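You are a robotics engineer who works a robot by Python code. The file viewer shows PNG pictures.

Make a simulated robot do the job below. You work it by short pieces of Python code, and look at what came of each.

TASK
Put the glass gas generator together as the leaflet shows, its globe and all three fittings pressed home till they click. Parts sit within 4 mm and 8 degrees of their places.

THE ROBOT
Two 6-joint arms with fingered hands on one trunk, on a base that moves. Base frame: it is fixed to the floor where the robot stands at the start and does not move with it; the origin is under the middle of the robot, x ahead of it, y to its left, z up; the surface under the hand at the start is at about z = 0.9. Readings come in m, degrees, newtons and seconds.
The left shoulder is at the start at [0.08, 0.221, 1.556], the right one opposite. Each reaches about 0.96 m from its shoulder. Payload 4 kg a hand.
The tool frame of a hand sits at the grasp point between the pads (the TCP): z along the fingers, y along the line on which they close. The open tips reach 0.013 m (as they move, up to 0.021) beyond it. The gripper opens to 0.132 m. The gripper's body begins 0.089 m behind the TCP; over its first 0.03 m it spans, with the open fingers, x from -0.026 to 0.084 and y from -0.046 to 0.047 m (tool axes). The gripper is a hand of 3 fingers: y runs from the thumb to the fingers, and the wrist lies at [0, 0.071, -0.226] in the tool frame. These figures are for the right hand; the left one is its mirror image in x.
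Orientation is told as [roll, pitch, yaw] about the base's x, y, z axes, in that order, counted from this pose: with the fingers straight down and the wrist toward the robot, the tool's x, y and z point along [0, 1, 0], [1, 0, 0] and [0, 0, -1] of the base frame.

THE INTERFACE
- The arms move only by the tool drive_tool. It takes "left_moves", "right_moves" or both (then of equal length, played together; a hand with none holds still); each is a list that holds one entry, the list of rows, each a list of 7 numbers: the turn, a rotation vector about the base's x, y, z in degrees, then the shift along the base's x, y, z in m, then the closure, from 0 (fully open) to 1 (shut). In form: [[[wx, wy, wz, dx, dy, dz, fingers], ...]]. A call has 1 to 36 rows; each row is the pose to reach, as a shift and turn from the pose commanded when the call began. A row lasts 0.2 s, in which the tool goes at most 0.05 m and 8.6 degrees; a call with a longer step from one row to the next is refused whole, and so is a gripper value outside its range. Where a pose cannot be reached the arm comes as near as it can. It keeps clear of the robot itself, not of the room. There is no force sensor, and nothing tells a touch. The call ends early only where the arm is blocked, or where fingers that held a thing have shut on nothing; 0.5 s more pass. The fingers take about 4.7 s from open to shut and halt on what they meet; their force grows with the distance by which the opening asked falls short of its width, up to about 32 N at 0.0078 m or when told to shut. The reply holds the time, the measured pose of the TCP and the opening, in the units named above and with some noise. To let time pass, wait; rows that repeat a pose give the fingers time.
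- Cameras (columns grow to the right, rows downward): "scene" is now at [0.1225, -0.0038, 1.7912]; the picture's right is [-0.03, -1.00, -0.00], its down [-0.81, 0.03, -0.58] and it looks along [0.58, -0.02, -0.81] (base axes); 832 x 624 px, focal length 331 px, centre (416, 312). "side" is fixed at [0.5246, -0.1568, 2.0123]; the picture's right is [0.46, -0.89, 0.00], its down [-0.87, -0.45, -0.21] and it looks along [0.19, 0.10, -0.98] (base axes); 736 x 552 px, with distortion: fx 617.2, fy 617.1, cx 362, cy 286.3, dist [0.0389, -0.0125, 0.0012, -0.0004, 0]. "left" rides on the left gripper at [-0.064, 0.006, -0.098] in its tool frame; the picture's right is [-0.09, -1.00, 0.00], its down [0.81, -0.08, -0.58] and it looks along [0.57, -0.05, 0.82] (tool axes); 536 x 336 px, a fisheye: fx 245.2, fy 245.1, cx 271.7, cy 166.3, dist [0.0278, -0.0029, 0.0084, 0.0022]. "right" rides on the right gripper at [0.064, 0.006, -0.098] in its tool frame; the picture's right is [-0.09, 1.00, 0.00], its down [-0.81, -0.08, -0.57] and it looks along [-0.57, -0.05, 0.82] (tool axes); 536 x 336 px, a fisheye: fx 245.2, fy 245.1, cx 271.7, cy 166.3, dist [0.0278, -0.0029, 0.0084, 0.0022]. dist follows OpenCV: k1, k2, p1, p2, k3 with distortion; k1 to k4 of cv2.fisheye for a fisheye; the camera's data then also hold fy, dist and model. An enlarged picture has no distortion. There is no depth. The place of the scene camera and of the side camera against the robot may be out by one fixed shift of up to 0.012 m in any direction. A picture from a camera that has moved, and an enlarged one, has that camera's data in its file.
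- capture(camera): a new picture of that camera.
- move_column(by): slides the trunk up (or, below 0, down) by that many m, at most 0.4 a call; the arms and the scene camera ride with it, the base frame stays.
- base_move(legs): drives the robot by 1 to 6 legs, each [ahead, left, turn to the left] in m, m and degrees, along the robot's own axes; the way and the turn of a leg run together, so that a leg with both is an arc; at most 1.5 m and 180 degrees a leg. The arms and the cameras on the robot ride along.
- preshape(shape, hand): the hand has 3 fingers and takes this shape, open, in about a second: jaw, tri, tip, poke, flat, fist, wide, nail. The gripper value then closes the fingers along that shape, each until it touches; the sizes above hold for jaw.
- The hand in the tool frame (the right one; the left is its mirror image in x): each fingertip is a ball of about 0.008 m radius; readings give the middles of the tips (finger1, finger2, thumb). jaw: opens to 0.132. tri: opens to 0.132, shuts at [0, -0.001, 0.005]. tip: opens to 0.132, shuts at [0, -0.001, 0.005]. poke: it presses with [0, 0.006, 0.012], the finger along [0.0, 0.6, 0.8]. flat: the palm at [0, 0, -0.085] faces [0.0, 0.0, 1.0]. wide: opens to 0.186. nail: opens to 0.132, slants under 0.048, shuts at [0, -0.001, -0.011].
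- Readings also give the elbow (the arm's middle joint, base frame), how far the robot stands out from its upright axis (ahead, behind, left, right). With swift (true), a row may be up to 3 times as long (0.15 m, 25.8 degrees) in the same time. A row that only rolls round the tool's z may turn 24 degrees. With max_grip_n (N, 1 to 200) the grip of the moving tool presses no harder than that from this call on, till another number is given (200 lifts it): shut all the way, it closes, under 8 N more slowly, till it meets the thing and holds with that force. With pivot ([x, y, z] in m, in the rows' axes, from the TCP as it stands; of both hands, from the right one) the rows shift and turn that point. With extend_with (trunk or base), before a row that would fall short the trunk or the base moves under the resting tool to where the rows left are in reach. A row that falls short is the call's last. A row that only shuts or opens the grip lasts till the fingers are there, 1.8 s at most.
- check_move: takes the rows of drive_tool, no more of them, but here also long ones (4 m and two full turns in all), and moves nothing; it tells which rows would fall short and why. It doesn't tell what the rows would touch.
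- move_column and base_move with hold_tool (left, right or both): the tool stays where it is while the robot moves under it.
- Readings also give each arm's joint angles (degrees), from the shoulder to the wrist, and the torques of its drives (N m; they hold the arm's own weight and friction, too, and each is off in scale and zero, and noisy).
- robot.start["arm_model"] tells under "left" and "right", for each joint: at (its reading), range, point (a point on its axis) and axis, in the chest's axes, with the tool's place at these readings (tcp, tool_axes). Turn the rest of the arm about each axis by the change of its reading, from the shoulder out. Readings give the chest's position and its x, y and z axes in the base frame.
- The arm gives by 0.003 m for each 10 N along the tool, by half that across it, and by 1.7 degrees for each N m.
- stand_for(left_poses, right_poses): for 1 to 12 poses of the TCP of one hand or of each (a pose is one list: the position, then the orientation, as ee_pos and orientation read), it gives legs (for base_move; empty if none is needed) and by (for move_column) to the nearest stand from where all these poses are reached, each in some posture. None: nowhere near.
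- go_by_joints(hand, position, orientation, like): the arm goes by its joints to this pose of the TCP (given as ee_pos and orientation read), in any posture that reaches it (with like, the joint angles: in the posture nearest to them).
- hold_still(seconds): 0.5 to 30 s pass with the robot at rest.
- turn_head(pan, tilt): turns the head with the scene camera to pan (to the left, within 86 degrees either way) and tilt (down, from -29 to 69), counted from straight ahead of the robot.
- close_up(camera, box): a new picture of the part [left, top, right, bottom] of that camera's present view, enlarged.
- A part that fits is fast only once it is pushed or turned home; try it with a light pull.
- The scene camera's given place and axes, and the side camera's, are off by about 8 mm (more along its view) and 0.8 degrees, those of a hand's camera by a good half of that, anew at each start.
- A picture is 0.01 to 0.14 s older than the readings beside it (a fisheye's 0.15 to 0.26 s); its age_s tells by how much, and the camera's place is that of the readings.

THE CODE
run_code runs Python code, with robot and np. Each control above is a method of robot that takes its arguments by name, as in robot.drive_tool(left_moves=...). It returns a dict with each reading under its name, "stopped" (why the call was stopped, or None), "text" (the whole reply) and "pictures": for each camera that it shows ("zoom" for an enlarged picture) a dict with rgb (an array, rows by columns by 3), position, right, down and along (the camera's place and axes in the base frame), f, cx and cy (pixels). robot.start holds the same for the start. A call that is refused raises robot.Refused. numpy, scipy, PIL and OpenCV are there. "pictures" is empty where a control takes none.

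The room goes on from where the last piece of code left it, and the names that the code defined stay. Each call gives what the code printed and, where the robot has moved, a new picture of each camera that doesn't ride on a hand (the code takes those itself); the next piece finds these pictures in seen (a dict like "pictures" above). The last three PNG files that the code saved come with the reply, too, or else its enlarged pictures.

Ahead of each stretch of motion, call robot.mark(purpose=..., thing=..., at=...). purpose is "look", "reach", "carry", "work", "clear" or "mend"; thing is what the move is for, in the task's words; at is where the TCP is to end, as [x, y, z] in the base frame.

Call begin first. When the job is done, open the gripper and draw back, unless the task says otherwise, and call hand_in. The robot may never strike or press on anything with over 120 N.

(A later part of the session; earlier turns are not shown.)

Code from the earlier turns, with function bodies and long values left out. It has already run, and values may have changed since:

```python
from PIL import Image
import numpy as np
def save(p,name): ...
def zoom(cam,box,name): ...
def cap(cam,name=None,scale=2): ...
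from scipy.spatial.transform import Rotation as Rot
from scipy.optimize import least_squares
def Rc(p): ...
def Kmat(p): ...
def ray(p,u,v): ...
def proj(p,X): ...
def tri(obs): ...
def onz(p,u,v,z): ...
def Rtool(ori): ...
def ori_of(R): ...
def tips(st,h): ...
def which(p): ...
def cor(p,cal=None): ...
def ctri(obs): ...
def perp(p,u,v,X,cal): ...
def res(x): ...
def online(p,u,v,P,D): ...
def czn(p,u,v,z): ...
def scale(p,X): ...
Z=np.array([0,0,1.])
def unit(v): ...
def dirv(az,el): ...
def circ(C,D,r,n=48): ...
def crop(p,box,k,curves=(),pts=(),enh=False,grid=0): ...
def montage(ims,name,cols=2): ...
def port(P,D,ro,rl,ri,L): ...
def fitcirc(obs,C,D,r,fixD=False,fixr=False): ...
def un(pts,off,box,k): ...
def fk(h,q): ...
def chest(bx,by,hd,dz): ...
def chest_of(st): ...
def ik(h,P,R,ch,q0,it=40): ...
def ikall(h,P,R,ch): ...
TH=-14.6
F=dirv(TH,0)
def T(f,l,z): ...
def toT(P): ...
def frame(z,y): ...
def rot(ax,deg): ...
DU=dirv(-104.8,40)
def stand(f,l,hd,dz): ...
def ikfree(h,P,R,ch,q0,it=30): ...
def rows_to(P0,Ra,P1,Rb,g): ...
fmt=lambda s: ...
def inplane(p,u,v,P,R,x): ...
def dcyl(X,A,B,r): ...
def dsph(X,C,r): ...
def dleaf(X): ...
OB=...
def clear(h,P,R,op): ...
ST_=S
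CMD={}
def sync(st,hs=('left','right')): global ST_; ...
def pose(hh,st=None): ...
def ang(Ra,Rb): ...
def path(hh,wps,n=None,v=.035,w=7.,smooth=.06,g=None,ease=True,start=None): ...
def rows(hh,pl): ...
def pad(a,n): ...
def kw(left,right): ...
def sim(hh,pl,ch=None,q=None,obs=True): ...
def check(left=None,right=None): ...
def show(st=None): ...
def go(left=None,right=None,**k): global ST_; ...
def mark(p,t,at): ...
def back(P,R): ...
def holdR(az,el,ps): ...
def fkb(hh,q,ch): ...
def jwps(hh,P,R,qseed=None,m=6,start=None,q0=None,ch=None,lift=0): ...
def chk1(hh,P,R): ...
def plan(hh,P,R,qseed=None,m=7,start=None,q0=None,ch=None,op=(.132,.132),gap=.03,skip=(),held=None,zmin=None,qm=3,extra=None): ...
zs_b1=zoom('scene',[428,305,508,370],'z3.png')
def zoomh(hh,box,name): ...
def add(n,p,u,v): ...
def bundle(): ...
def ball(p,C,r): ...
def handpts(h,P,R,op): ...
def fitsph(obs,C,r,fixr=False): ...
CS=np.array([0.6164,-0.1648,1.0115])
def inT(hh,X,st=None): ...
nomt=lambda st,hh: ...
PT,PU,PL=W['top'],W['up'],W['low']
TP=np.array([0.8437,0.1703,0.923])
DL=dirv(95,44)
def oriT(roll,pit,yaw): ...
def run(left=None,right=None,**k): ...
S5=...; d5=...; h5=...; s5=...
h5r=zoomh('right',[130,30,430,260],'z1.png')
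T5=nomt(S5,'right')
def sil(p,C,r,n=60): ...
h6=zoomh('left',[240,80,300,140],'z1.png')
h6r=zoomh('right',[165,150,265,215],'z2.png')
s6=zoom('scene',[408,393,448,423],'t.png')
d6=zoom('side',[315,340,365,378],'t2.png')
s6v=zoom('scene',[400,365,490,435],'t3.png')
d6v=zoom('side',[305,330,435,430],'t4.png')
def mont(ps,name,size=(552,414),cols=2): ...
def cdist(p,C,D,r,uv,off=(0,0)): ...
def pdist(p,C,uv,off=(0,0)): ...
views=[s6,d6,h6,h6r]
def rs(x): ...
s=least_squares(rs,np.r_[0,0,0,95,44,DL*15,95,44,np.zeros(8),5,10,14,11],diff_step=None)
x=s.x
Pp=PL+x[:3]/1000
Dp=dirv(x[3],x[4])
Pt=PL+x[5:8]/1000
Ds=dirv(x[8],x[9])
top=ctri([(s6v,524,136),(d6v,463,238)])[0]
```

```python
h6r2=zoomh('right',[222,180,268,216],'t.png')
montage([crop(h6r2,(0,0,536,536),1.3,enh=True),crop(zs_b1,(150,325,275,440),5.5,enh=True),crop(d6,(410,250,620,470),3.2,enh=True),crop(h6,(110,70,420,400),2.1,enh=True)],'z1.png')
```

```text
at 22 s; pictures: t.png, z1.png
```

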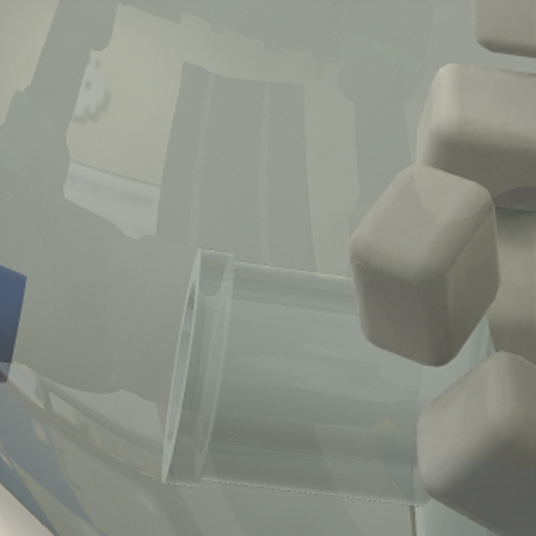

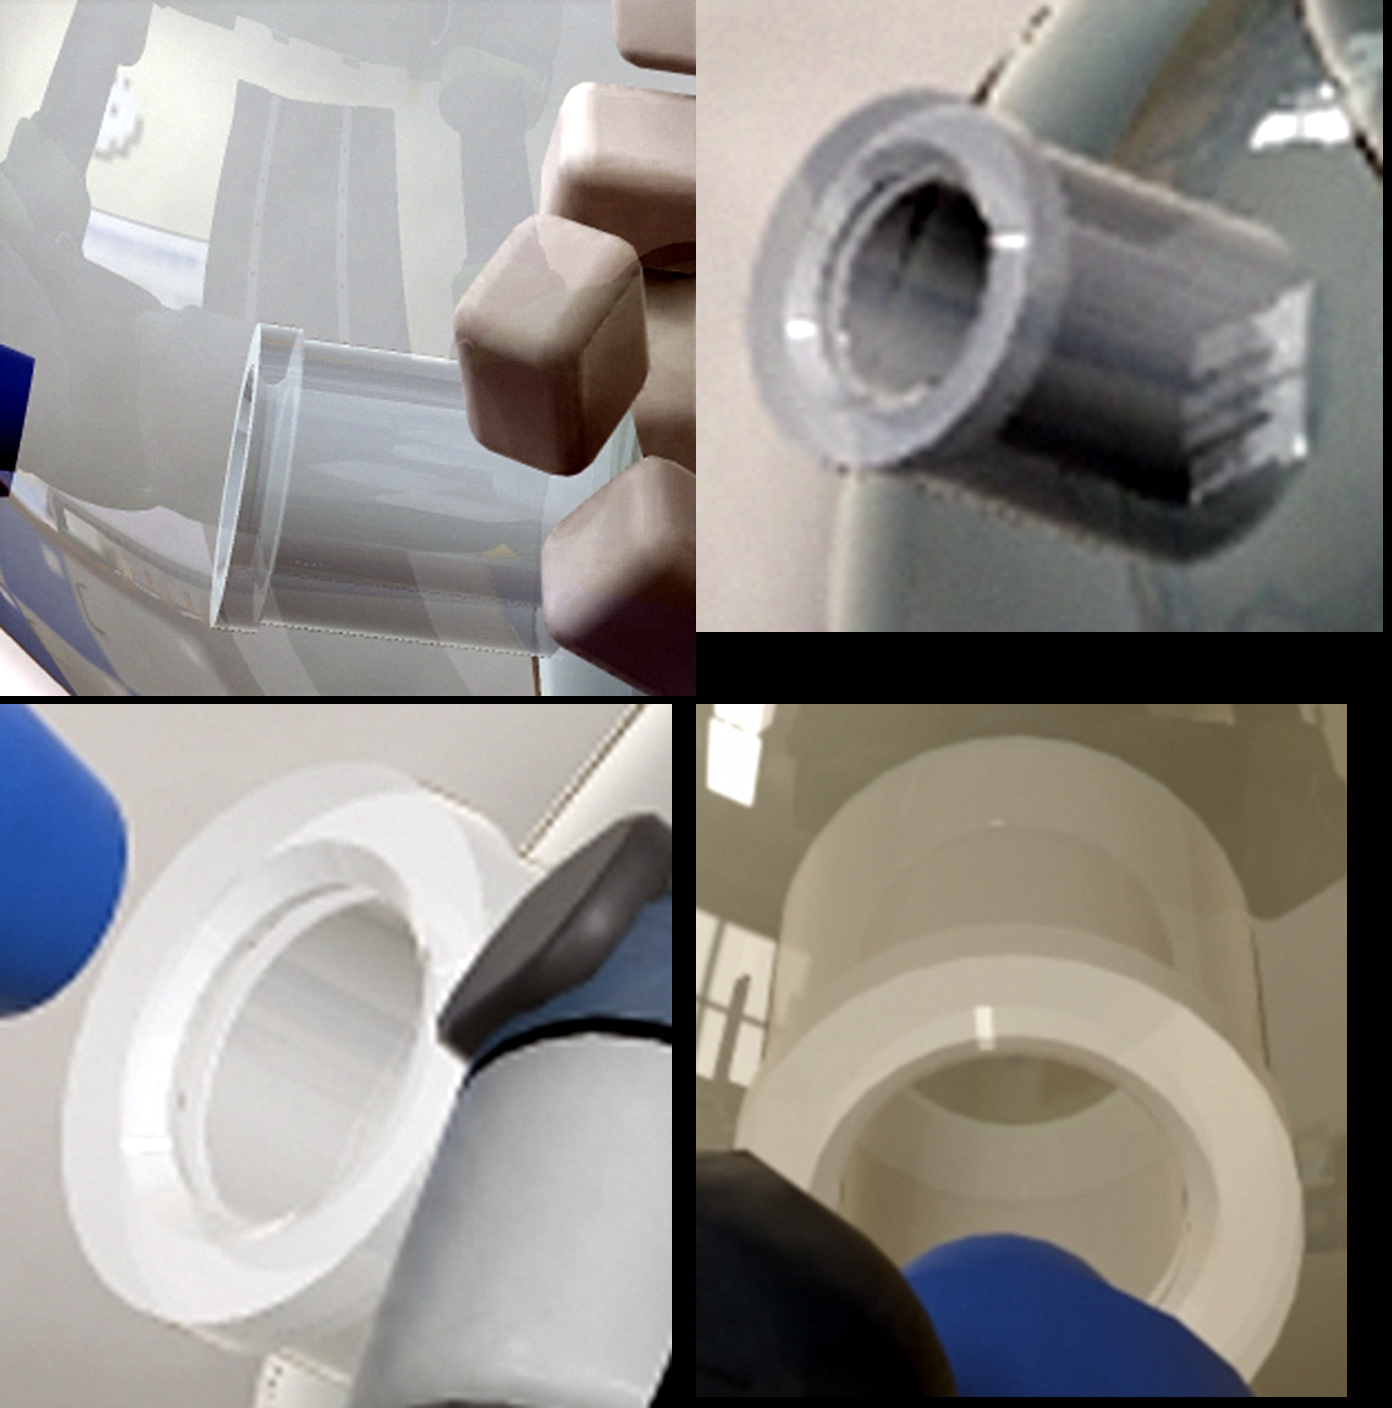

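```python
def ldist(p,C,D,r,uv,off=(0,0)):
    out=[]
    for w in np.array(uv,float):
        o,d=ray(cor(p),*(w-off));n=unit(np.cross(d,D));out.append((abs((C-o)@n)-r)*1000)
    return out
def rs2(x):
    Pq=Pp+x[:3]/1000;Dq=dirv(x[3],x[4]);rp,rtube=x[5:7]/1000;o=x[7:].reshape(5,2);vs=[s6,d6,h6,h6r2,zs_b1];of=[o[i]/scale(vs[i],PL) for i in range(5)];r=[]
    D0=dirv(x[3]-1.0,x[4])
    r+=cdist(s6,Pq,Dq,rp,[(468,252),(440,270),(423,322),(435,372),(463,391),(495,370),(508,320),(497,272)],of[0])
    r+=cdist(d6,Pq,Dq,rp,un([(360,760),(260,800),(150,915),(85,1030),(62,1150),(100,1280),(200,1325),(330,1260),(420,1150),(480,880),(440,795)],(0,704),(410,250),3.2),of[1])
    r+=cdist(h6,Pq,Dq,rp,un([(1020,955),(880,990),(790,1060),(735,1140),(1160,995),(1260,1090),(1303,1220),(1280,1330)],(696,704),(110,70),2.1),of[2])
    r+=ldist(h6,Pq,Dq,rtube,un([(778,935),(765,1050),(1250,930),(1267,1060)],(696,704),(110,70),2.1),of[2])
    r+=cdist(h6r2,Pq,Dq,rp,un([(260,324),(211,627),(224,470),(248,475)],(0,0),(0,0),1.3),of[3])
    r+=list(2*np.array(ldist(h6r2,Pq,Dq,rtube,un([(303,340),(455,360),(262,623),(540,657)],(0,0),(0,0),1.3),of[3])))
    r+=cdist(zs_b1,Pq,D0,rp,un([(930,86),(830,130),(765,225),(748,330),(785,430),(860,466),(950,425),(1015,320),(1030,210),(995,120)],(696,0),(150,325),5.5),of[4])
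    r+=ldist(zs_b1,Pq,D0,rtube,un([(1040,135),(1260,225),(915,475),(1150,560)],(696,0),(150,325),5.5),of[4])
    r+=list(o.ravel()*.05)
    return np.array(r)
s=least_squares(rs2,np.r_[0,0,0,95,42,10.7,9.7,np.zeros(10)]);print(np.round(s.x,2),np.std(s.fun))
print(np.sqrt(np.diag(np.linalg.inv(s.jac.T@s.jac)))[3:5]*np.std(s.fun))
```

```text
[ 0.24 -0.13  0.96 94.95 41.31 10.62  9.86  0.74  0.95 -0.67 -0.26 -3.74
  1.93  0.13 -3.49 -1.83 -0.66] 0.29381290634628876
[0.5381 0.6361]
at 22 s; pictures: none, as the robot has not moved
```

```python
Dp=dirv(95.5,41)
def minrot(a,b):
    a,b=unit(a),unit(b);c=np.cross(a,b);n=np.linalg.norm(c)
    return np.eye(3) if n<1e-9 else Rot.from_rotvec(c/n*np.arctan2(n,a@b)).as_matrix()
def retarget(hh,Pt,Ds,Pnew,Dnew,spin=0):
    # commanded pose that takes the held point Pt (axis Ds) to Pnew (axis Dnew)
    Pm,Rm=pose(hh);Q=rot(Dnew,spin)@minrot(Ds,Dnew)
    return CMD[hh][0]+(Pnew+Q@(Pm-Pt))-Pm,Q@CMD[hh][1]
Pa,Ra=retarget('left',Pt,dirv(95.1,45),Pp+Dp*.002,Dp)
mark('carry','blue stopper',Pa)
run(path('left',[(Pa+Dp*.005,Ra),(Pa,Ra)],n=5))
S7=ST_
h7=zoomh('left',[240,90,300,150],'t.png');h7r=zoomh('right',[195,168,265,220],'t.png')
s7=zoom('scene',[408,393,448,423],'t.png');d7=zoom('side',[315,340,365,378],'t.png')
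mont([h7,h7r],'z1.png',None);mont([s7,d7],'z2.png',None)
```

```text
left 5 margins [10, 10, 11, 12, 12] maxdq 2 q [  -9.   -4.    0.   88.   58. -103.   13.]
  clear {'sphere': 31, 'dome': 52, 'neck': 76, 'uport': 113, 'lport': 27, 'leaf': 166, 'table': 63, 'tap': 176, 'funnel': 115, 'globe': 231}
t 23.9 stopped None chest [0.2162, 0.053, 1.5863] [0.2143, 0.0544, -14.7]
left [0.6081, -0.0706, 0.989] [-50.1, -0.2, 5.3] open 0.0045 err mm [ 0.9 -0.7 -1.2] q [-9.3, -4.9, 0.0, 88.8, 57.9, -102.5, 13.6] tq [-1.04, 7.41, -0.66, 4.13, 0.79, -0.31, -0.2]
right [0.6157, -0.1664, 1.0114] [67.8, 23.5, -78.7] open 0.0818 err mm [ 1.1 -0.9 -1.4] q [17.8, -17.9, 0.0, 87.5, 90.0, -88.4, 11.3] tq [1.57, 2.3, -0.88, 6.86, 1.28, -0.55, -0.26]
at 24 s; pictures: scene, side, t.png, z1.png, z2.png
```

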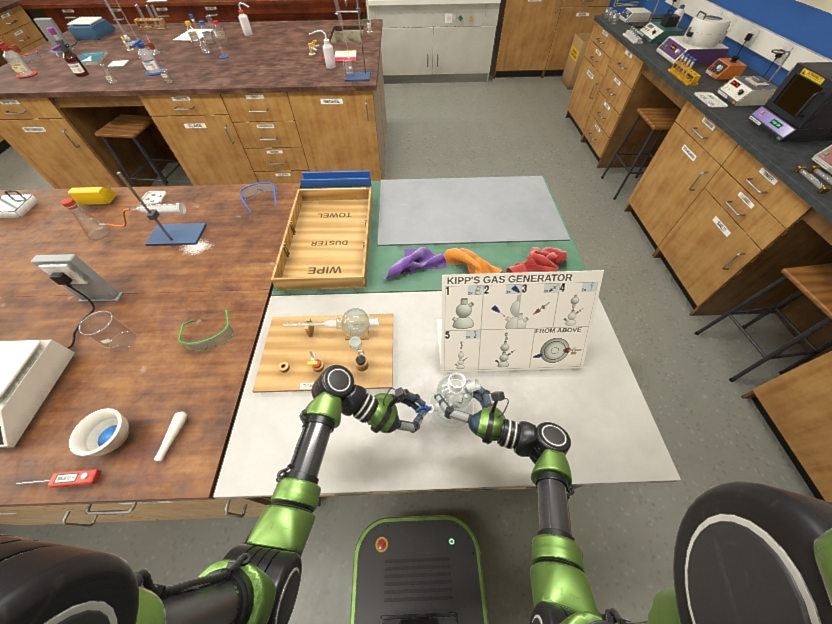

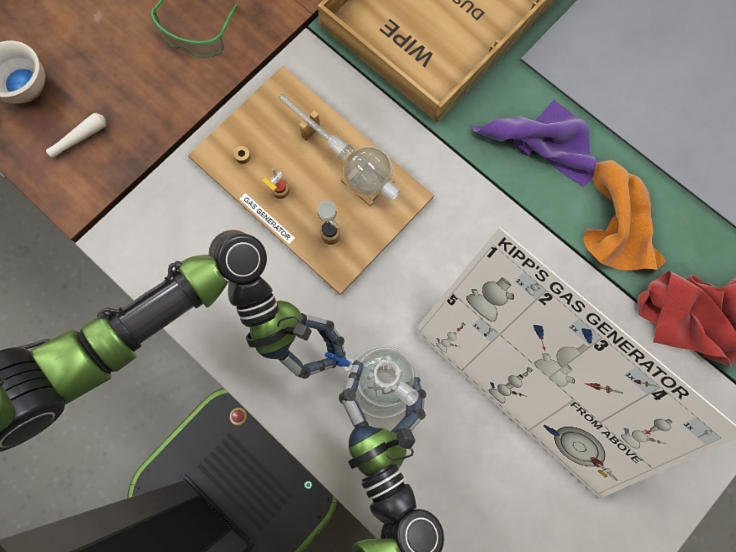

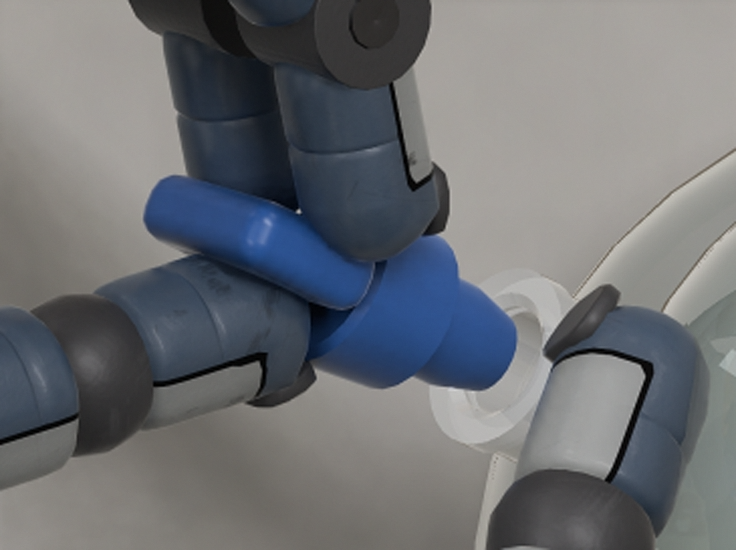

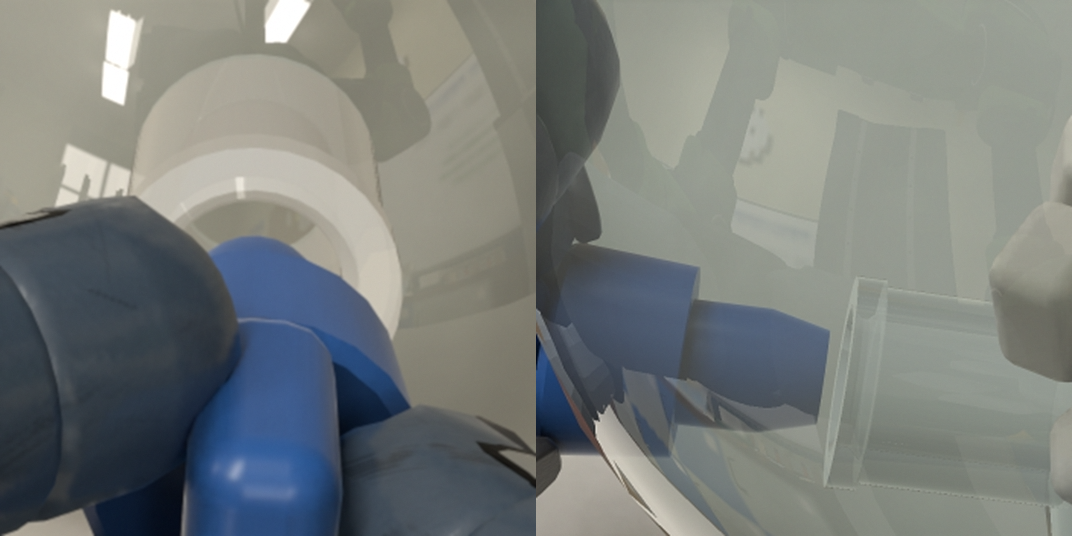

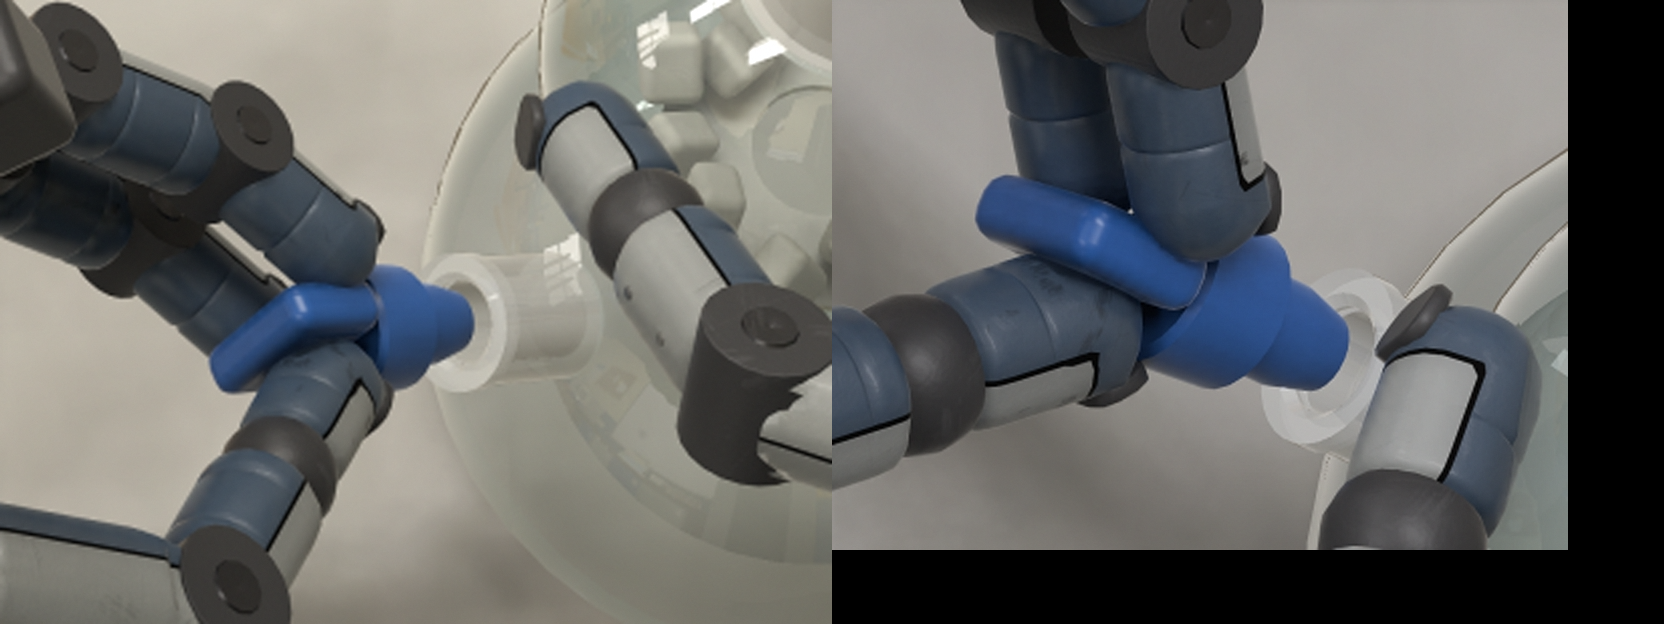

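```python
def force(hh,sa,sb):
    q=sb[hh+'_joint angles'];p,R,pts,axs=fk(hh,q);J=np.cross(axs,p-pts);dt=np.array(sb[hh+'_joint torques'])-np.array(sa[hh+'_joint torques'])
    w=1/np.array([.5,.7,1e6,.4,.1,.1,.05]);f_=np.linalg.lstsq(J*w[:,None],dt*w,rcond=None)[0];return chest_of(sb)[1]@f_
P0,Ra=CMD['left'][:2]
mark('work','blue stopper',P0-Dp*.023)
run([[P0-Dp*d_/1000,Ra,1.] for d_ in (2,5,8,11,13.5,15.5,17,18.5,20,21.5,23,23)])
S8=ST_
print('F left',force('left',S7,S8),'F right',force('right',S7,S8),'moved',(pose('left',S7)[0]-pose('left')[0])@Dp)
def look_st():
    h=zoomh('left',[240,90,300,150],'t.png');hr=zoomh('right',[195,168,265,220],'t.png')
    s=zoom('scene',[408,393,448,423],'t.png');d=zoom('side',[315,340,365,378],'t.png')
    mont([h,hr],'z1.png',None);mont([s,d],'z2.png',None);return h,hr,s,d
L8=look_st()
```

```text
left 12 margins [13, 13, 13, 14, 14, 15, 15, 15, 15, 15, 16, 16] maxdq 1 q [-12.  -2.   0.  83.  58. -99.  12.]
  clear {'sphere': 18, 'dome': 29, 'neck': 76, 'uport': 107, 'lport': 4, 'leaf': 147, 'table': 48, 'tap': 172, 'funnel': 101, 'globe': 227}
t 26.3 stopped None chest [0.2155, 0.0545, 1.5855] [0.2143, 0.0545, -14.7]
left [0.6092, -0.0827, 0.9801] [-50.2, 0.0, 5.3] open 0.0051 err mm [0.4 4.5 5. ] q [-11.2, -3.2, 0.0, 85.2, 58.0, -100.1, 12.9] tq [-3.01, 7.55, -0.59, 1.83, 0.17, 0.9, -0.14]
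right [0.6154, -0.1665, 1.0118] [67.9, 23.4, -78.7] open 0.082 err mm [ 0.8 -1.  -1. ] q [18.0, -17.7, 0.0, 87.2, 90.0, -88.6, 11.2] tq [-0.44, 1.52, -0.81, 6.37, 1.32, -1.5, -0.22]
F left [  2.2352 -10.4499 -10.3222] F right [1.2524 5.5738 0.4724] moved 0.01500843870543421
at 26 s; pictures: scene, side, t.png, z1.png, z2.png
```

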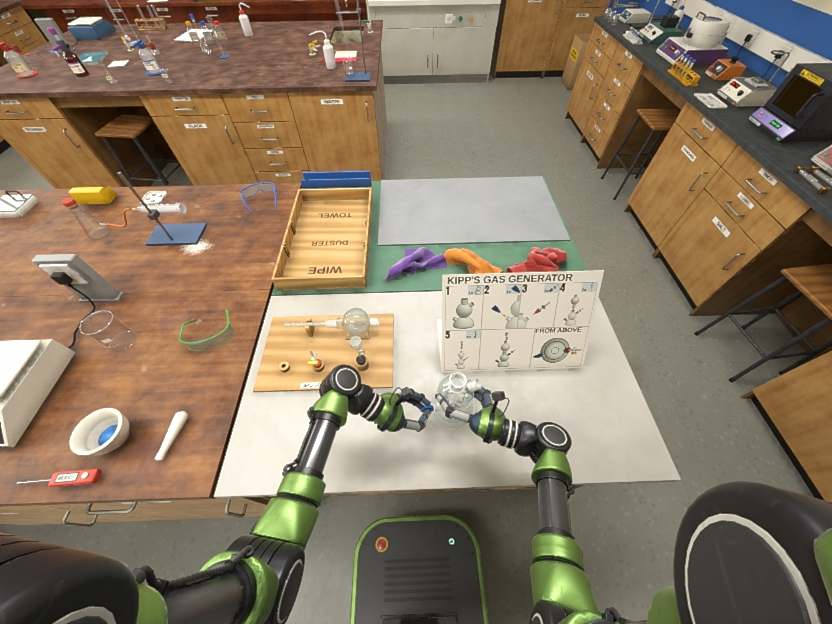

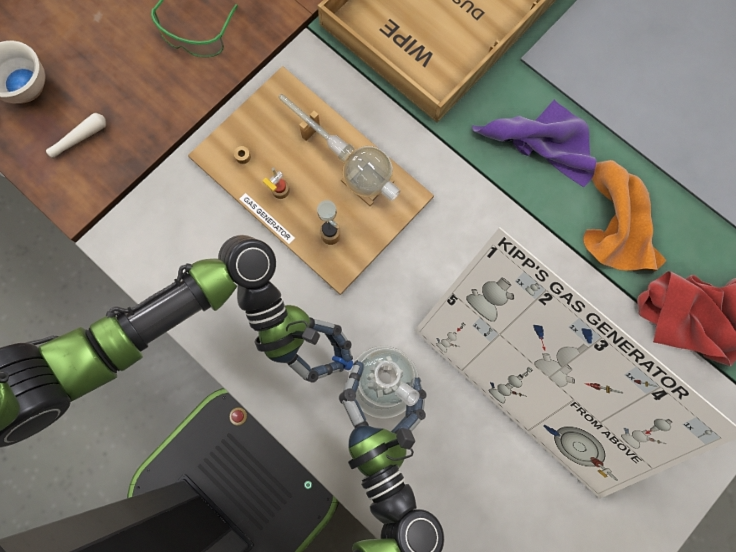

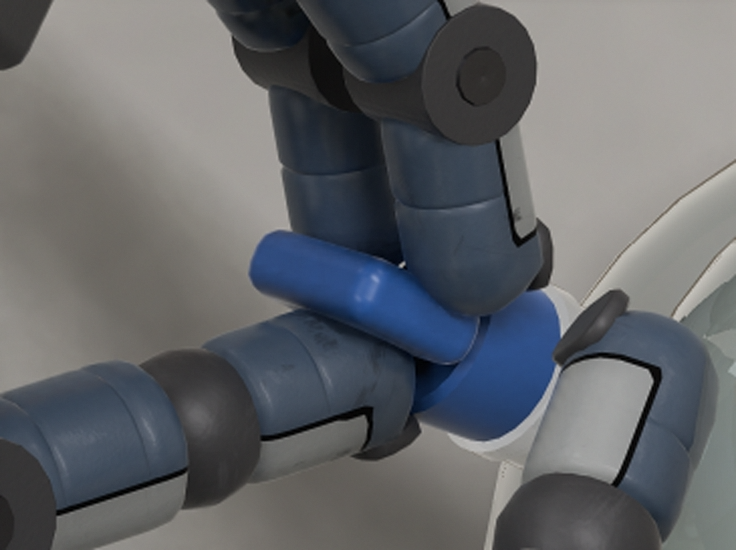

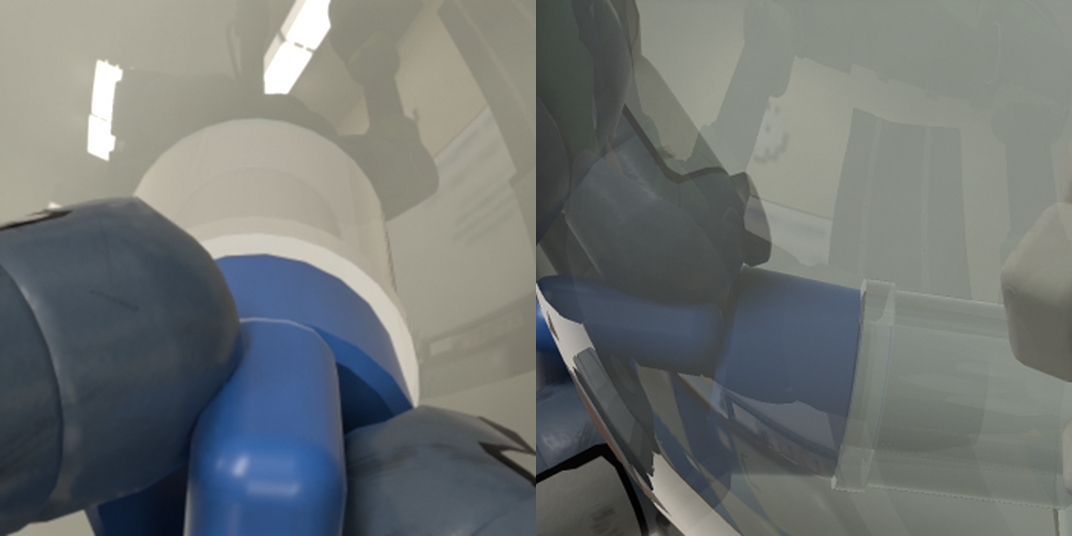

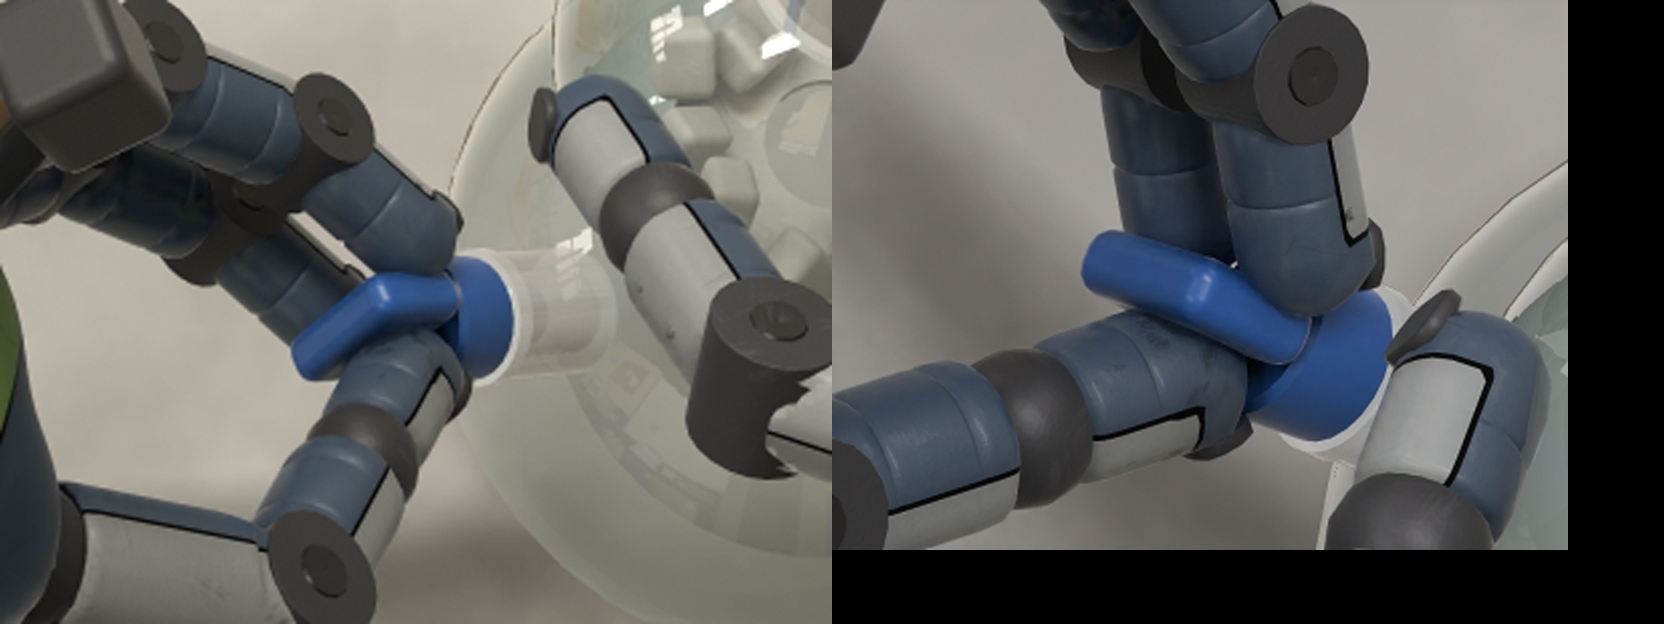

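```python
mark('work','blue stopper',P0-Dp*.0118)
run([[P0-Dp*d_/1000,Ra,1.] for d_ in (20,17,14.5,13,11.8)])
S9=ST_
print('F left',force('left',S7,S9),'F right',force('right',S7,S9),'moved',(pose('left',S7)[0]-pose('left')[0])@Dp)
L9=look_st()
```

```text
left 5 margins [15, 15, 14, 14, 14] maxdq 1 q [ -11.   -3.    0.   86.   58. -101.   13.]
  clear {'sphere': 20, 'dome': 32, 'neck': 76, 'uport': 108, 'lport': 7, 'leaf': 149, 'table': 50, 'tap': 172, 'funnel': 103, 'globe': 229}
t 27.9 stopped None chest [0.2168, 0.0528, 1.5847] [0.2144, 0.0544, -14.7]
left [0.6095, -0.0817, 0.9812] [-49.9, 0.0, 5.5] open 0.0046 err mm [ 1.5 -3.  -1.3] q [-10.7, -3.7, 0.0, 86.2, 57.8, -100.6, 13.2] tq [0.52, 8.39, -0.45, 5.87, 1.0, -0.51, -0.27]
right [0.6156, -0.166, 1.0116] [67.9, 23.6, -78.7] open 0.0814 err mm [ 1.  -0.5 -1.2] q [17.7, -17.9, 0.0, 87.4, 90.2, -88.5, 11.4] tq [2.44, 3.24, -0.77, 6.44, 1.13, 0.03, -0.28]
F left [0.7583 5.4539 5.485 ] F right [ 1.0313 -1.9945 -1.2896] moved 0.01355723943881483
at 28 s; pictures: scene, side, t.png, z1.png, z2.png
```

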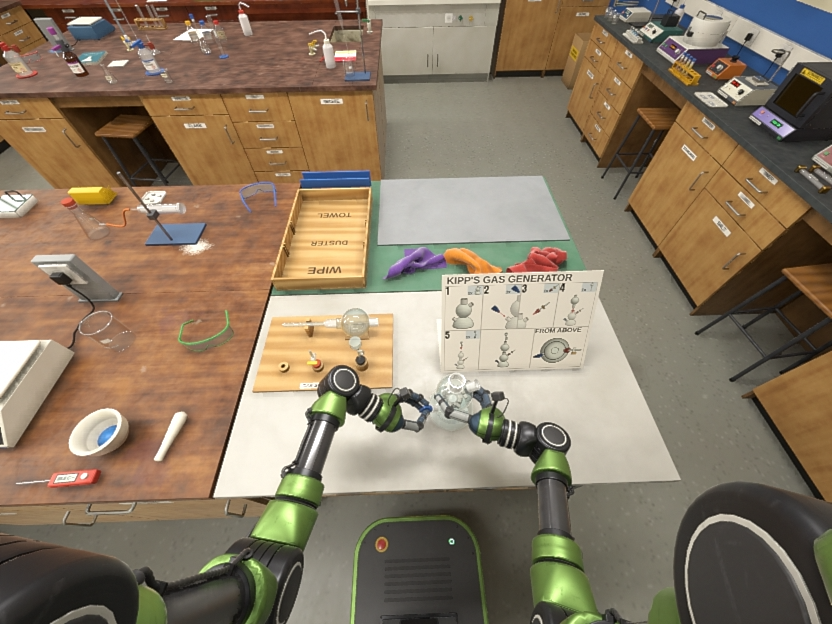

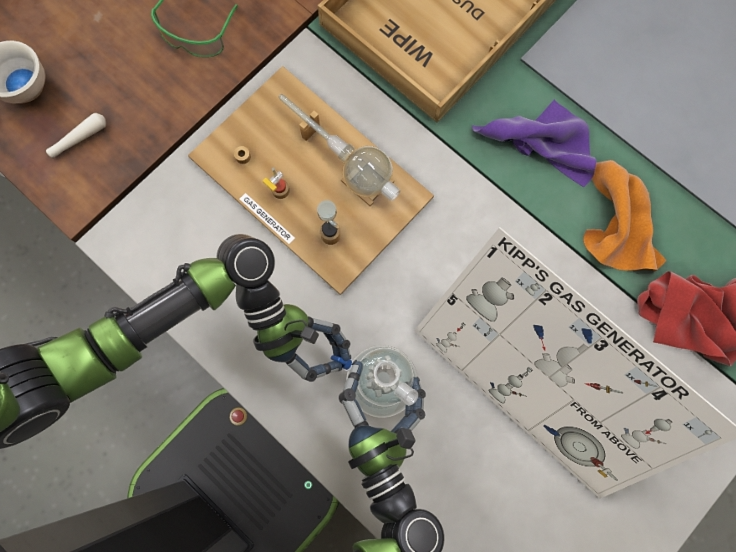

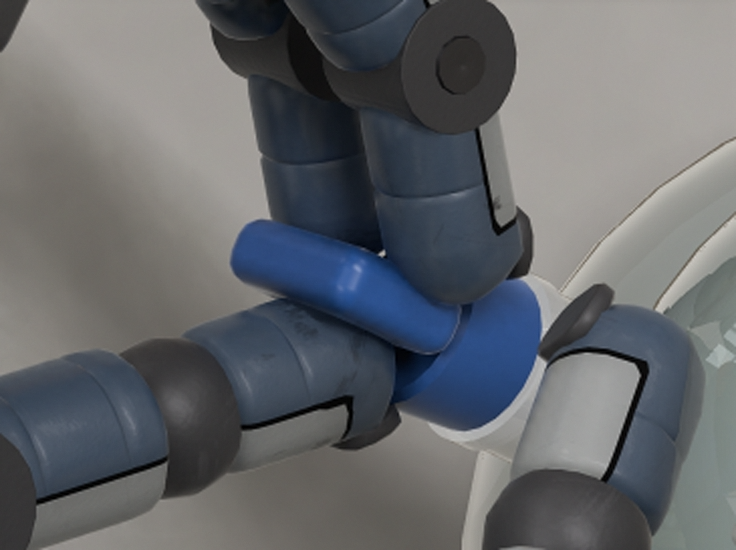

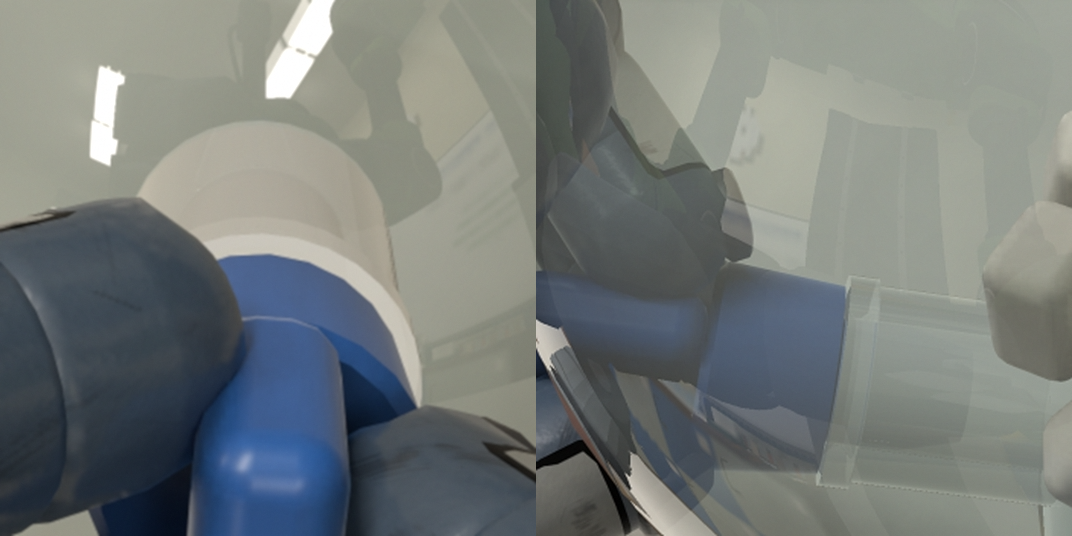

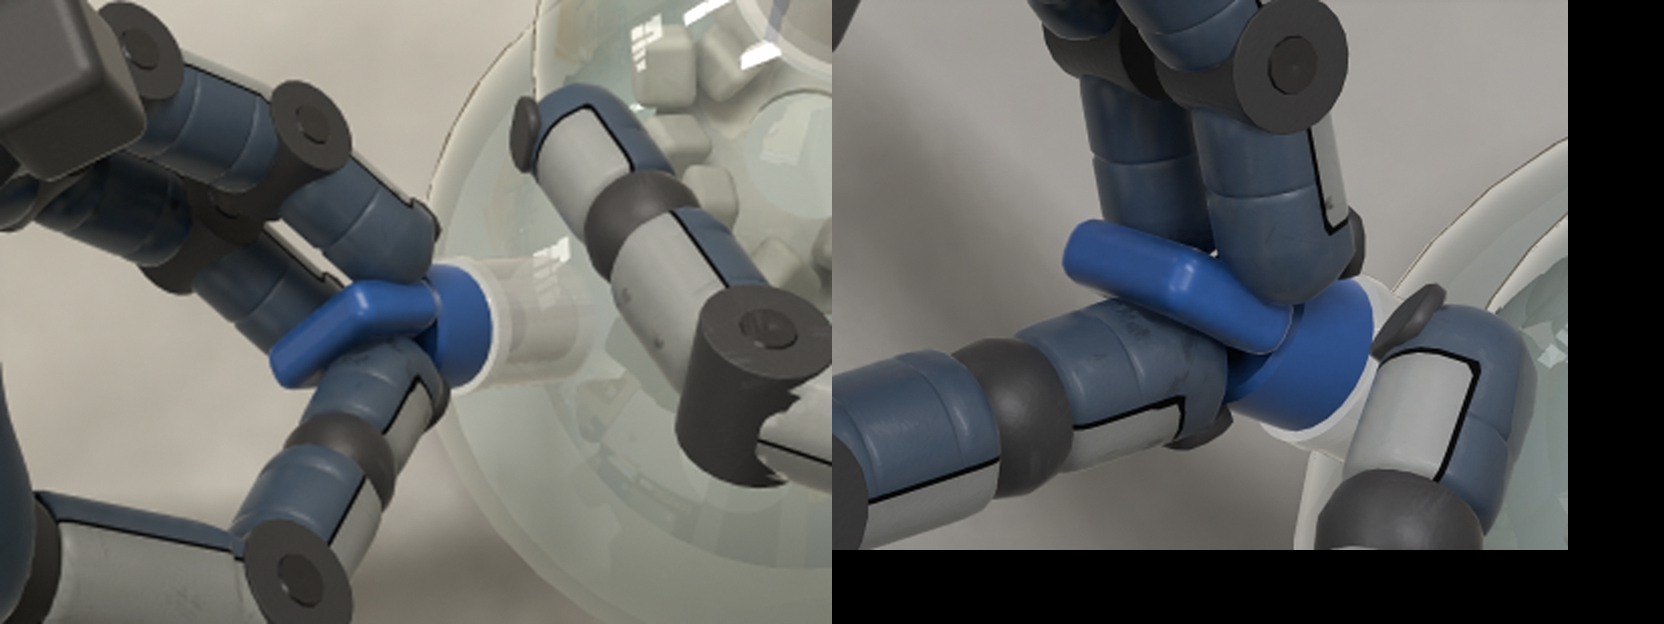

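```python
chn=chest_of(S7)
def chz(dz): return chn[0]+Z*dz,chn[1]
OB['stopper']=lambda X:dcyl(X,PL,PL+Dp*.037,.0125)
DU=dirv(-104,40);RT=frame(-DU,dirv(-14,0))@frame(-Z,F).T
for dz in (-.11,-.13,-.15):
  for yaw in (-90,-105,-120,-135,-150):
    R=frame(-Z,dirv(TH+yaw,0));o=[]
    for P,Rr,q0 in [(TP+Z*.013,R,[-39,41,0,51,24,-58,141]),(TP+Z*.11,R,[-39,41,0,51,24,-58,141]),(PU+DU*.045,RT@R,[32,4,0,89,89,-109,107]),(PU+DU*.005,RT@R,[32,4,0,89,89,-109,107])]:
        q,m=ikfree('right',P,Rr,chz(dz),q0);o.append((np.round(q).astype(int).tolist(),round(m)))
    print(dz,yaw,o)
def holdL(az,el,ps): z=dirv(TH+az,el);return rot(z,ps)@frame(z,dirv(TH+az+90,0))
def hh_dist(a,b):
    Xa,ra=handpts('left',*a);Xb,rb=handpts('right',*b);return (np.linalg.norm(Xa[:,None]-Xb[None],axis=2)-ra[:,None]-rb[None]).min()
Rt=frame(-Z,dirv(TH-120,0))
for az,el,ps in [(-40,-25,0),(-40,-20,10),(-30,-20,10),(-30,-15,10),(-50,-30,5),(-40,-30,10),(-50,-25,15)]:
    R=holdL(az,el,ps);z=R[:,2]
    cl=[clear('left',CS-z*(s+.003),R,.12) for s in np.arange(0,.1,.01)]
    print(az,el,ps,R[:,1],fmt([ikfree('left',CS-z*s,R,chz(-.14),[-30,-15,0,116,64,-57,37]) for s in (.003,.08)]),{k:min(c[k] for c in cl) for k in ('sphere','dome','neck','uport','stopper')},clear('left',CS-z*.003,R,.082)['stopper'],round(hh_dist((CS,R,.082),(PU+DU*.01,RT@Rt,.02)),3))
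```

```text
-0.11 -90 [([-40, 54, 0, 21, 37, -53, 113], -99), ([-40, 50, 0, 45, 32, -70, 126], 13), ([28, 7, 0, 101, 99, -117, 110], -2), ([24, 4, 0, 100, 96, -114, 106], 1)]
-0.11 -105 [([-41, 52, 0, 25, 30, -46, 131], 2), ([-41, 47, 0, 51, 23, -65, 143], 16), ([29, 4, 0, 105, 96, -109, 121], 6), ([25, 1, 0, 104, 93, -106, 117], 9)]
-0.11 -120 [([-43, 48, 0, 33, 16, -43, 155], 6), ([-43, 45, 0, 55, 13, -62, 160], 12), ([29, 2, 0, 108, 90, -102, 132], 13), ([25, -1, 0, 107, 88, -98, 128], 17)]
-0.11 -135 [([-44, 47, 0, 35, 1, -42, 179], -7), ([-44, 44, 0, 56, 1, -60, 179], -7), ([30, 0, 0, 112, 83, -96, 145], 19), ([25, -3, 0, 111, 82, -91, 141], 24)]
-0.11 -150 [([-46, 48, 0, 33, -15, -43, 203], -31), ([-46, 45, 0, 55, -12, -61, 198], -26), ([29, -2, 0, 116, 75, -91, 158], 14), ([25, -5, 0, 115, 73, -86, 155], 17)]
-0.13 -90 [([-40, 56, 0, 20, 37, -54, 114], 0), ([-40, 50, 0, 48, 31, -73, 127], 14), ([28, 7, 0, 104, 101, -116, 114], -1), ([24, 4, 0, 103, 98, -113, 109], 2)]
-0.13 -105 [([-41, 49, 0, 34, 27, -51, 135], 7), ([-41, 47, 0, 54, 23, -68, 144], 17), ([29, 5, 0, 107, 97, -109, 125], 6), ([25, 2, 0, 106, 94, -105, 120], 10)]
-0.13 -120 [([-43, 46, 0, 39, 15, -48, 156], 10), ([-43, 45, 0, 57, 12, -64, 161], 11), ([29, 3, 0, 111, 91, -102, 136], 13), ([25, -1, 0, 110, 89, -98, 132], 17)]
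-0.13 -135 [([-44, 45, 0, 41, 1, -46, 179], -7), ([-44, 45, 0, 58, 1, -63, 179], -7), ([30, 1, 0, 115, 84, -96, 148], 19), ([25, -3, 0, 114, 82, -92, 144], 23)]
-0.13 -150 [([-46, 46, 0, 40, -14, -48, 202], -30), ([-46, 45, 0, 57, -11, -64, 197], -25), ([29, -1, 0, 118, 75, -92, 161], 11), ([25, -4, 0, 117, 73, -87, 158], 14)]
-0.15 -90 [([-40, 52, 0, 31, 35, -60, 119], 5), ([-40, 50, 0, 51, 31, -75, 129], 16), ([28, 8, 0, 106, 103, -116, 117], -1), ([24, 5, 0, 106, 99, -113, 113], 2)]
-0.15 -105 [([-41, 48, 0, 40, 26, -56, 138], 10), ([-41, 48, 0, 56, 22, -71, 145], 18), ([29, 6, 0, 110, 98, -108, 128], 7), ([25, 3, 0, 109, 95, -105, 124], 10)]
-0.15 -120 [([-43, 45, 0, 44, 14, -52, 158], 12), ([-43, 46, 0, 60, 12, -67, 162], 10), ([29, 4, 0, 113, 92, -102, 139], 13), ([25, 0, 0, 113, 89, -98, 135], 17)]
-0.15 -135 [([-44, 45, 0, 46, 1, -50, 179], -7), ([-44, 45, 0, 61, 1, -66, 179], -7), ([30, 2, 0, 117, 84, -96, 151], 19), ([25, -2, 0, 116, 82, -92, 148], 23)]
-0.15 -150 [([-46, 45, 0, 45, -13, -52, 201], -29), ([-46, 46, 0, 60, -11, -67, 197], -25), ([29, 0, 0, 121, 75, -93, 165], 7), ([25, -3, 0, 120, 73, -88, 161], 11)]
-40 -25 0 [ 0.8151  0.5793 -0.    ] [([-30, -14, 0, 116, 60, -61, 43], 31), ([-26, -24, 0, 129, 60, -65, 44], 18)] {'sphere': 8, 'dome': 46, 'neck': 36, 'uport': 36, 'stopper': 18} 18 0.035
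-40 -20 10 [0.8371 0.5221 0.1632] [([-30, -14, 0, 115, 58, -61, 32], 32), ([-26, -25, 0, 128, 59, -65, 32], 19)] {'sphere': 8, 'dome': 45, 'neck': 31, 'uport': 44, 'stopper': 21} 21 0.043
-30 -20 10 [0.7338 0.6595 0.1632] [([-37, -16, 0, 117, 48, -48, 45], 30), ([-40, -28, 0, 129, 45, -46, 48], 18)] {'sphere': 8, 'dome': 45, 'neck': 31, 'uport': 39, 'stopper': 19} 19 0.039
-30 -15 10 [0.7235 0.6697 0.1677] [([-37, -18, 0, 115, 53, -42, 36], 32), ([-40, -29, 0, 126, 52, -40, 38], 21)] {'sphere': 8, 'dome': 45, 'neck': 32, 'uport': 40, 'stopper': 14} 14 0.04
-50 -30 5 [0.9186 0.3879 0.0755] [([-25, -8, 0, 114, 60, -80, 41], 33), ([-19, -16, 0, 128, 61, -88, 43], 19)] {'sphere': 8, 'dome': 50, 'neck': 32, 'uport': 44, 'stopper': 33} 33 0.044
-40 -30 10 [0.853  0.4997 0.1504] [([-30, -11, 0, 118, 50, -71, 47], 29), ([-28, -20, 0, 132, 51, -76, 49], 15)] {'sphere': 8, 'dome': 46, 'neck': 29, 'uport': 42, 'stopper': 32} 32 0.044
-50 -25 15 [0.9195 0.3155 0.2346] [([-25, -9, 0, 114, 57, -81, 29], 33), ([-18, -17, 0, 127, 59, -88, 30], 20)] {'sphere': 8, 'dome': 40, 'neck': 27, 'uport': 52, 'stopper': 34} 34 0.052
at 28 s; pictures: none, as the robot has not moved
```

```python
def armpts(hh,q,ch):
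    _,_,pts,_=fk(hh,q);pts=pts@ch[1].T+ch[0];t=np.linspace(0,1,7)[:,None]
    return np.r_[pts[1]*(1-t)+pts[3]*t,pts[3]*(1-t)+pts[5]*t],np.r_[np.full(7,.06),np.linspace(.06,.045,7)]
def armarm(pl,pr,ch=None,ql=None,qr=None):
    ch=ch or chest_of(ST_);ql=ST_['left_joint angles'] if ql is None else ql;qr=ST_['right_joint angles'] if qr is None else qr;n=max(len(pl),len(pr));out=[];ob=[]
    for a_,b_ in zip(pad(pl,n),pad(pr,n)):
        ql=ikfree('left',a_[0],a_[1],ch,ql)[0];qr=ikfree('right',b_[0],b_[1],ch,qr)[0]
        A=[np.concatenate(z) for z in zip(armpts('left',ql,ch),handpts('left',a_[0],a_[1],.132*(1-a_[2])))];B=[np.concatenate(z) for z in zip(armpts('right',qr,ch),handpts('right',b_[0],b_[1],.132*(1-b_[2])))]
        out.append(round(1000*(np.linalg.norm(A[0][:,None]-B[0][None],axis=2)-A[1][:,None]-B[1][None]).min()))
        ob.append(round(1000*min((fn(C[0][:14])-C[1][:14]).min() for C in (A,B) for fn in OB.values())))
    print('arm-arm',out,'arm-room',min(ob))
Pn=P0-Dp*.014;Pr_,Rr_=CMD['right'][:2]
pl=[[Pn,Ra,1.],[Pn,Ra,.80]];pr=[[Pr_,Rr_,.4],[Pr_,Rr_,.17]]
pl+=path('left',[(Pn+Dp*.05,Ra)],n=5,start=pl[-1]);pr+=path('right',[(Pr_-Rr_[:,2]*.062,Rr_)],n=5,start=pr[-1])
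for i in range(5): pl[2+i][2]=.8-.04*(i+1)
RhL=holdL(-50,-25,8);PwL=T(-.08,.29,1.02)
Rtp=frame(-Z,dirv(TH-120,0))
wr=plan('right',TP+Z*(.075+.14),Rtp,[-43,45,0,55,13,-62,160],start=pr[-1],op=(.11,.06),gap=.045,m=8)
pr2=path('right',wr,start=pr[-1],smooth=.04);pl2=path('left',jwps('left',PwL+Z*.14,RhL,start=pl[-1]),start=pl[-1],n=max(12,len(pr2)-8))
for i,p in enumerate(pr2): p[2]=min(.55,.17+.04*max(0,i-9))
for i,p in enumerate(pl2): p[2]=max(.1,.6-.04*(i+1))
print(np.array([toT(p[0]) for p in pr2])[::2]);print(np.array([toT(p[0]) for p in pl2])[::2])
check(pl+pl2,pr+pr2);armarm(pl+pl2,pr+pr2)
```

```text
[[-0.0508 -0.0347  1.0317]
 [-0.0582 -0.0355  1.0219]
 [-0.0681 -0.0362  1.007 ]
 [-0.0611 -0.0324  1.0021]
 [-0.0225 -0.0226  1.0086]
 [ 0.0375 -0.0086  1.0208]
 [ 0.0871  0.0191  1.0378]
 [ 0.1143  0.0706  1.0603]
 [ 0.1306  0.1299  1.0788]
 [ 0.1405  0.1915  1.0951]
 [ 0.1446  0.2542  1.1094]
 [ 0.1427  0.3166  1.1226]
 [ 0.1382  0.3607  1.133 ]
 [ 0.1357  0.3816  1.138 ]]
[[-0.0416  0.1184  1.0162]
 [-0.0394  0.134   1.0279]
 [-0.0375  0.1571  1.0452]
 [-0.038   0.1801  1.0628]
 [-0.0408  0.2027  1.0806]
 [-0.046   0.2247  1.0987]
 [-0.0537  0.2459  1.117 ]
 [-0.0637  0.2658  1.1354]
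 [-0.0747  0.2825  1.1523]
 [-0.08    0.29    1.16  ]]
left 26 margins [14, 14, 13, 11, 10, 8, 7, 6, 5, 4, 3, 1, 0, -1, -3, -4, -6, -7, -9, -10, -12, -13, -15, -16, -17, -18] maxdq 3 q [  37.  -18.    0.  122.   71. -133.    9.]
  clear {'sphere': 23, 'dome': 38, 'neck': 76, 'uport': 109, 'lport': 13, 'leaf': 147, 'table': 54, 'tap': 173, 'funnel': 101, 'globe': 222, 'stopper': -11}
right 34 margins [27, 27, 25, 22, 19, 16, 14, 14, 13, 13, 12, 12, 12, 11, 11, 12, 14, 15, 17, 20, 24, 28, 31, 32, 31, 30, 28, 26, 24, 22, 20, 16, 13, 12] maxdq 7 q [-43.  45.   0.  54.  13. -61. 160.]
  clear {'sphere': -7, 'dome': 15, 'neck': -11, 'uport': 14, 'lport': 50, 'leaf': 44, 'table': 56, 'tap': 105, 'funnel': 37, 'globe': 128, 'stopper': 37}
left hand would fall short: row 14, 15, 16, 17, 18, 19, 20, 21, 22, 23, 24, 25, 26, 27, 28, 29, 30, 31, 32, 33, 34 (row 14: joint 5 at its end (1 is at the shoulder); short by 0.008 m and 0.0 degrees; the last pose is in reach with the trunk moved by -0.45 m; with extend_with the robot looks for a place from which the rows are in reach)
left fingertips at the last pose, as now bent (base frame): [[0.624, 0.13, 1.169], [0.623, 0.14, 1.148], [0.605, 0.129, 1.157]]
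right fingertips at the last pose, as now bent (base frame): [[0.819, 0.128, 1.132], [0.802, 0.145, 1.132], [0.88, 0.207, 1.133]]
arm-arm [37, 41, 47, 53, 60, 70, 77, 76, 77, 81, 89, 100, 111, 120, 128, 138, 155, 177, 200, 206, 203, 199, 196, 189, 182, 174, 164, 154, 143, 124, 111, 104, 102, 101] arm-room 110
at 28 s; pictures: scene, side
```

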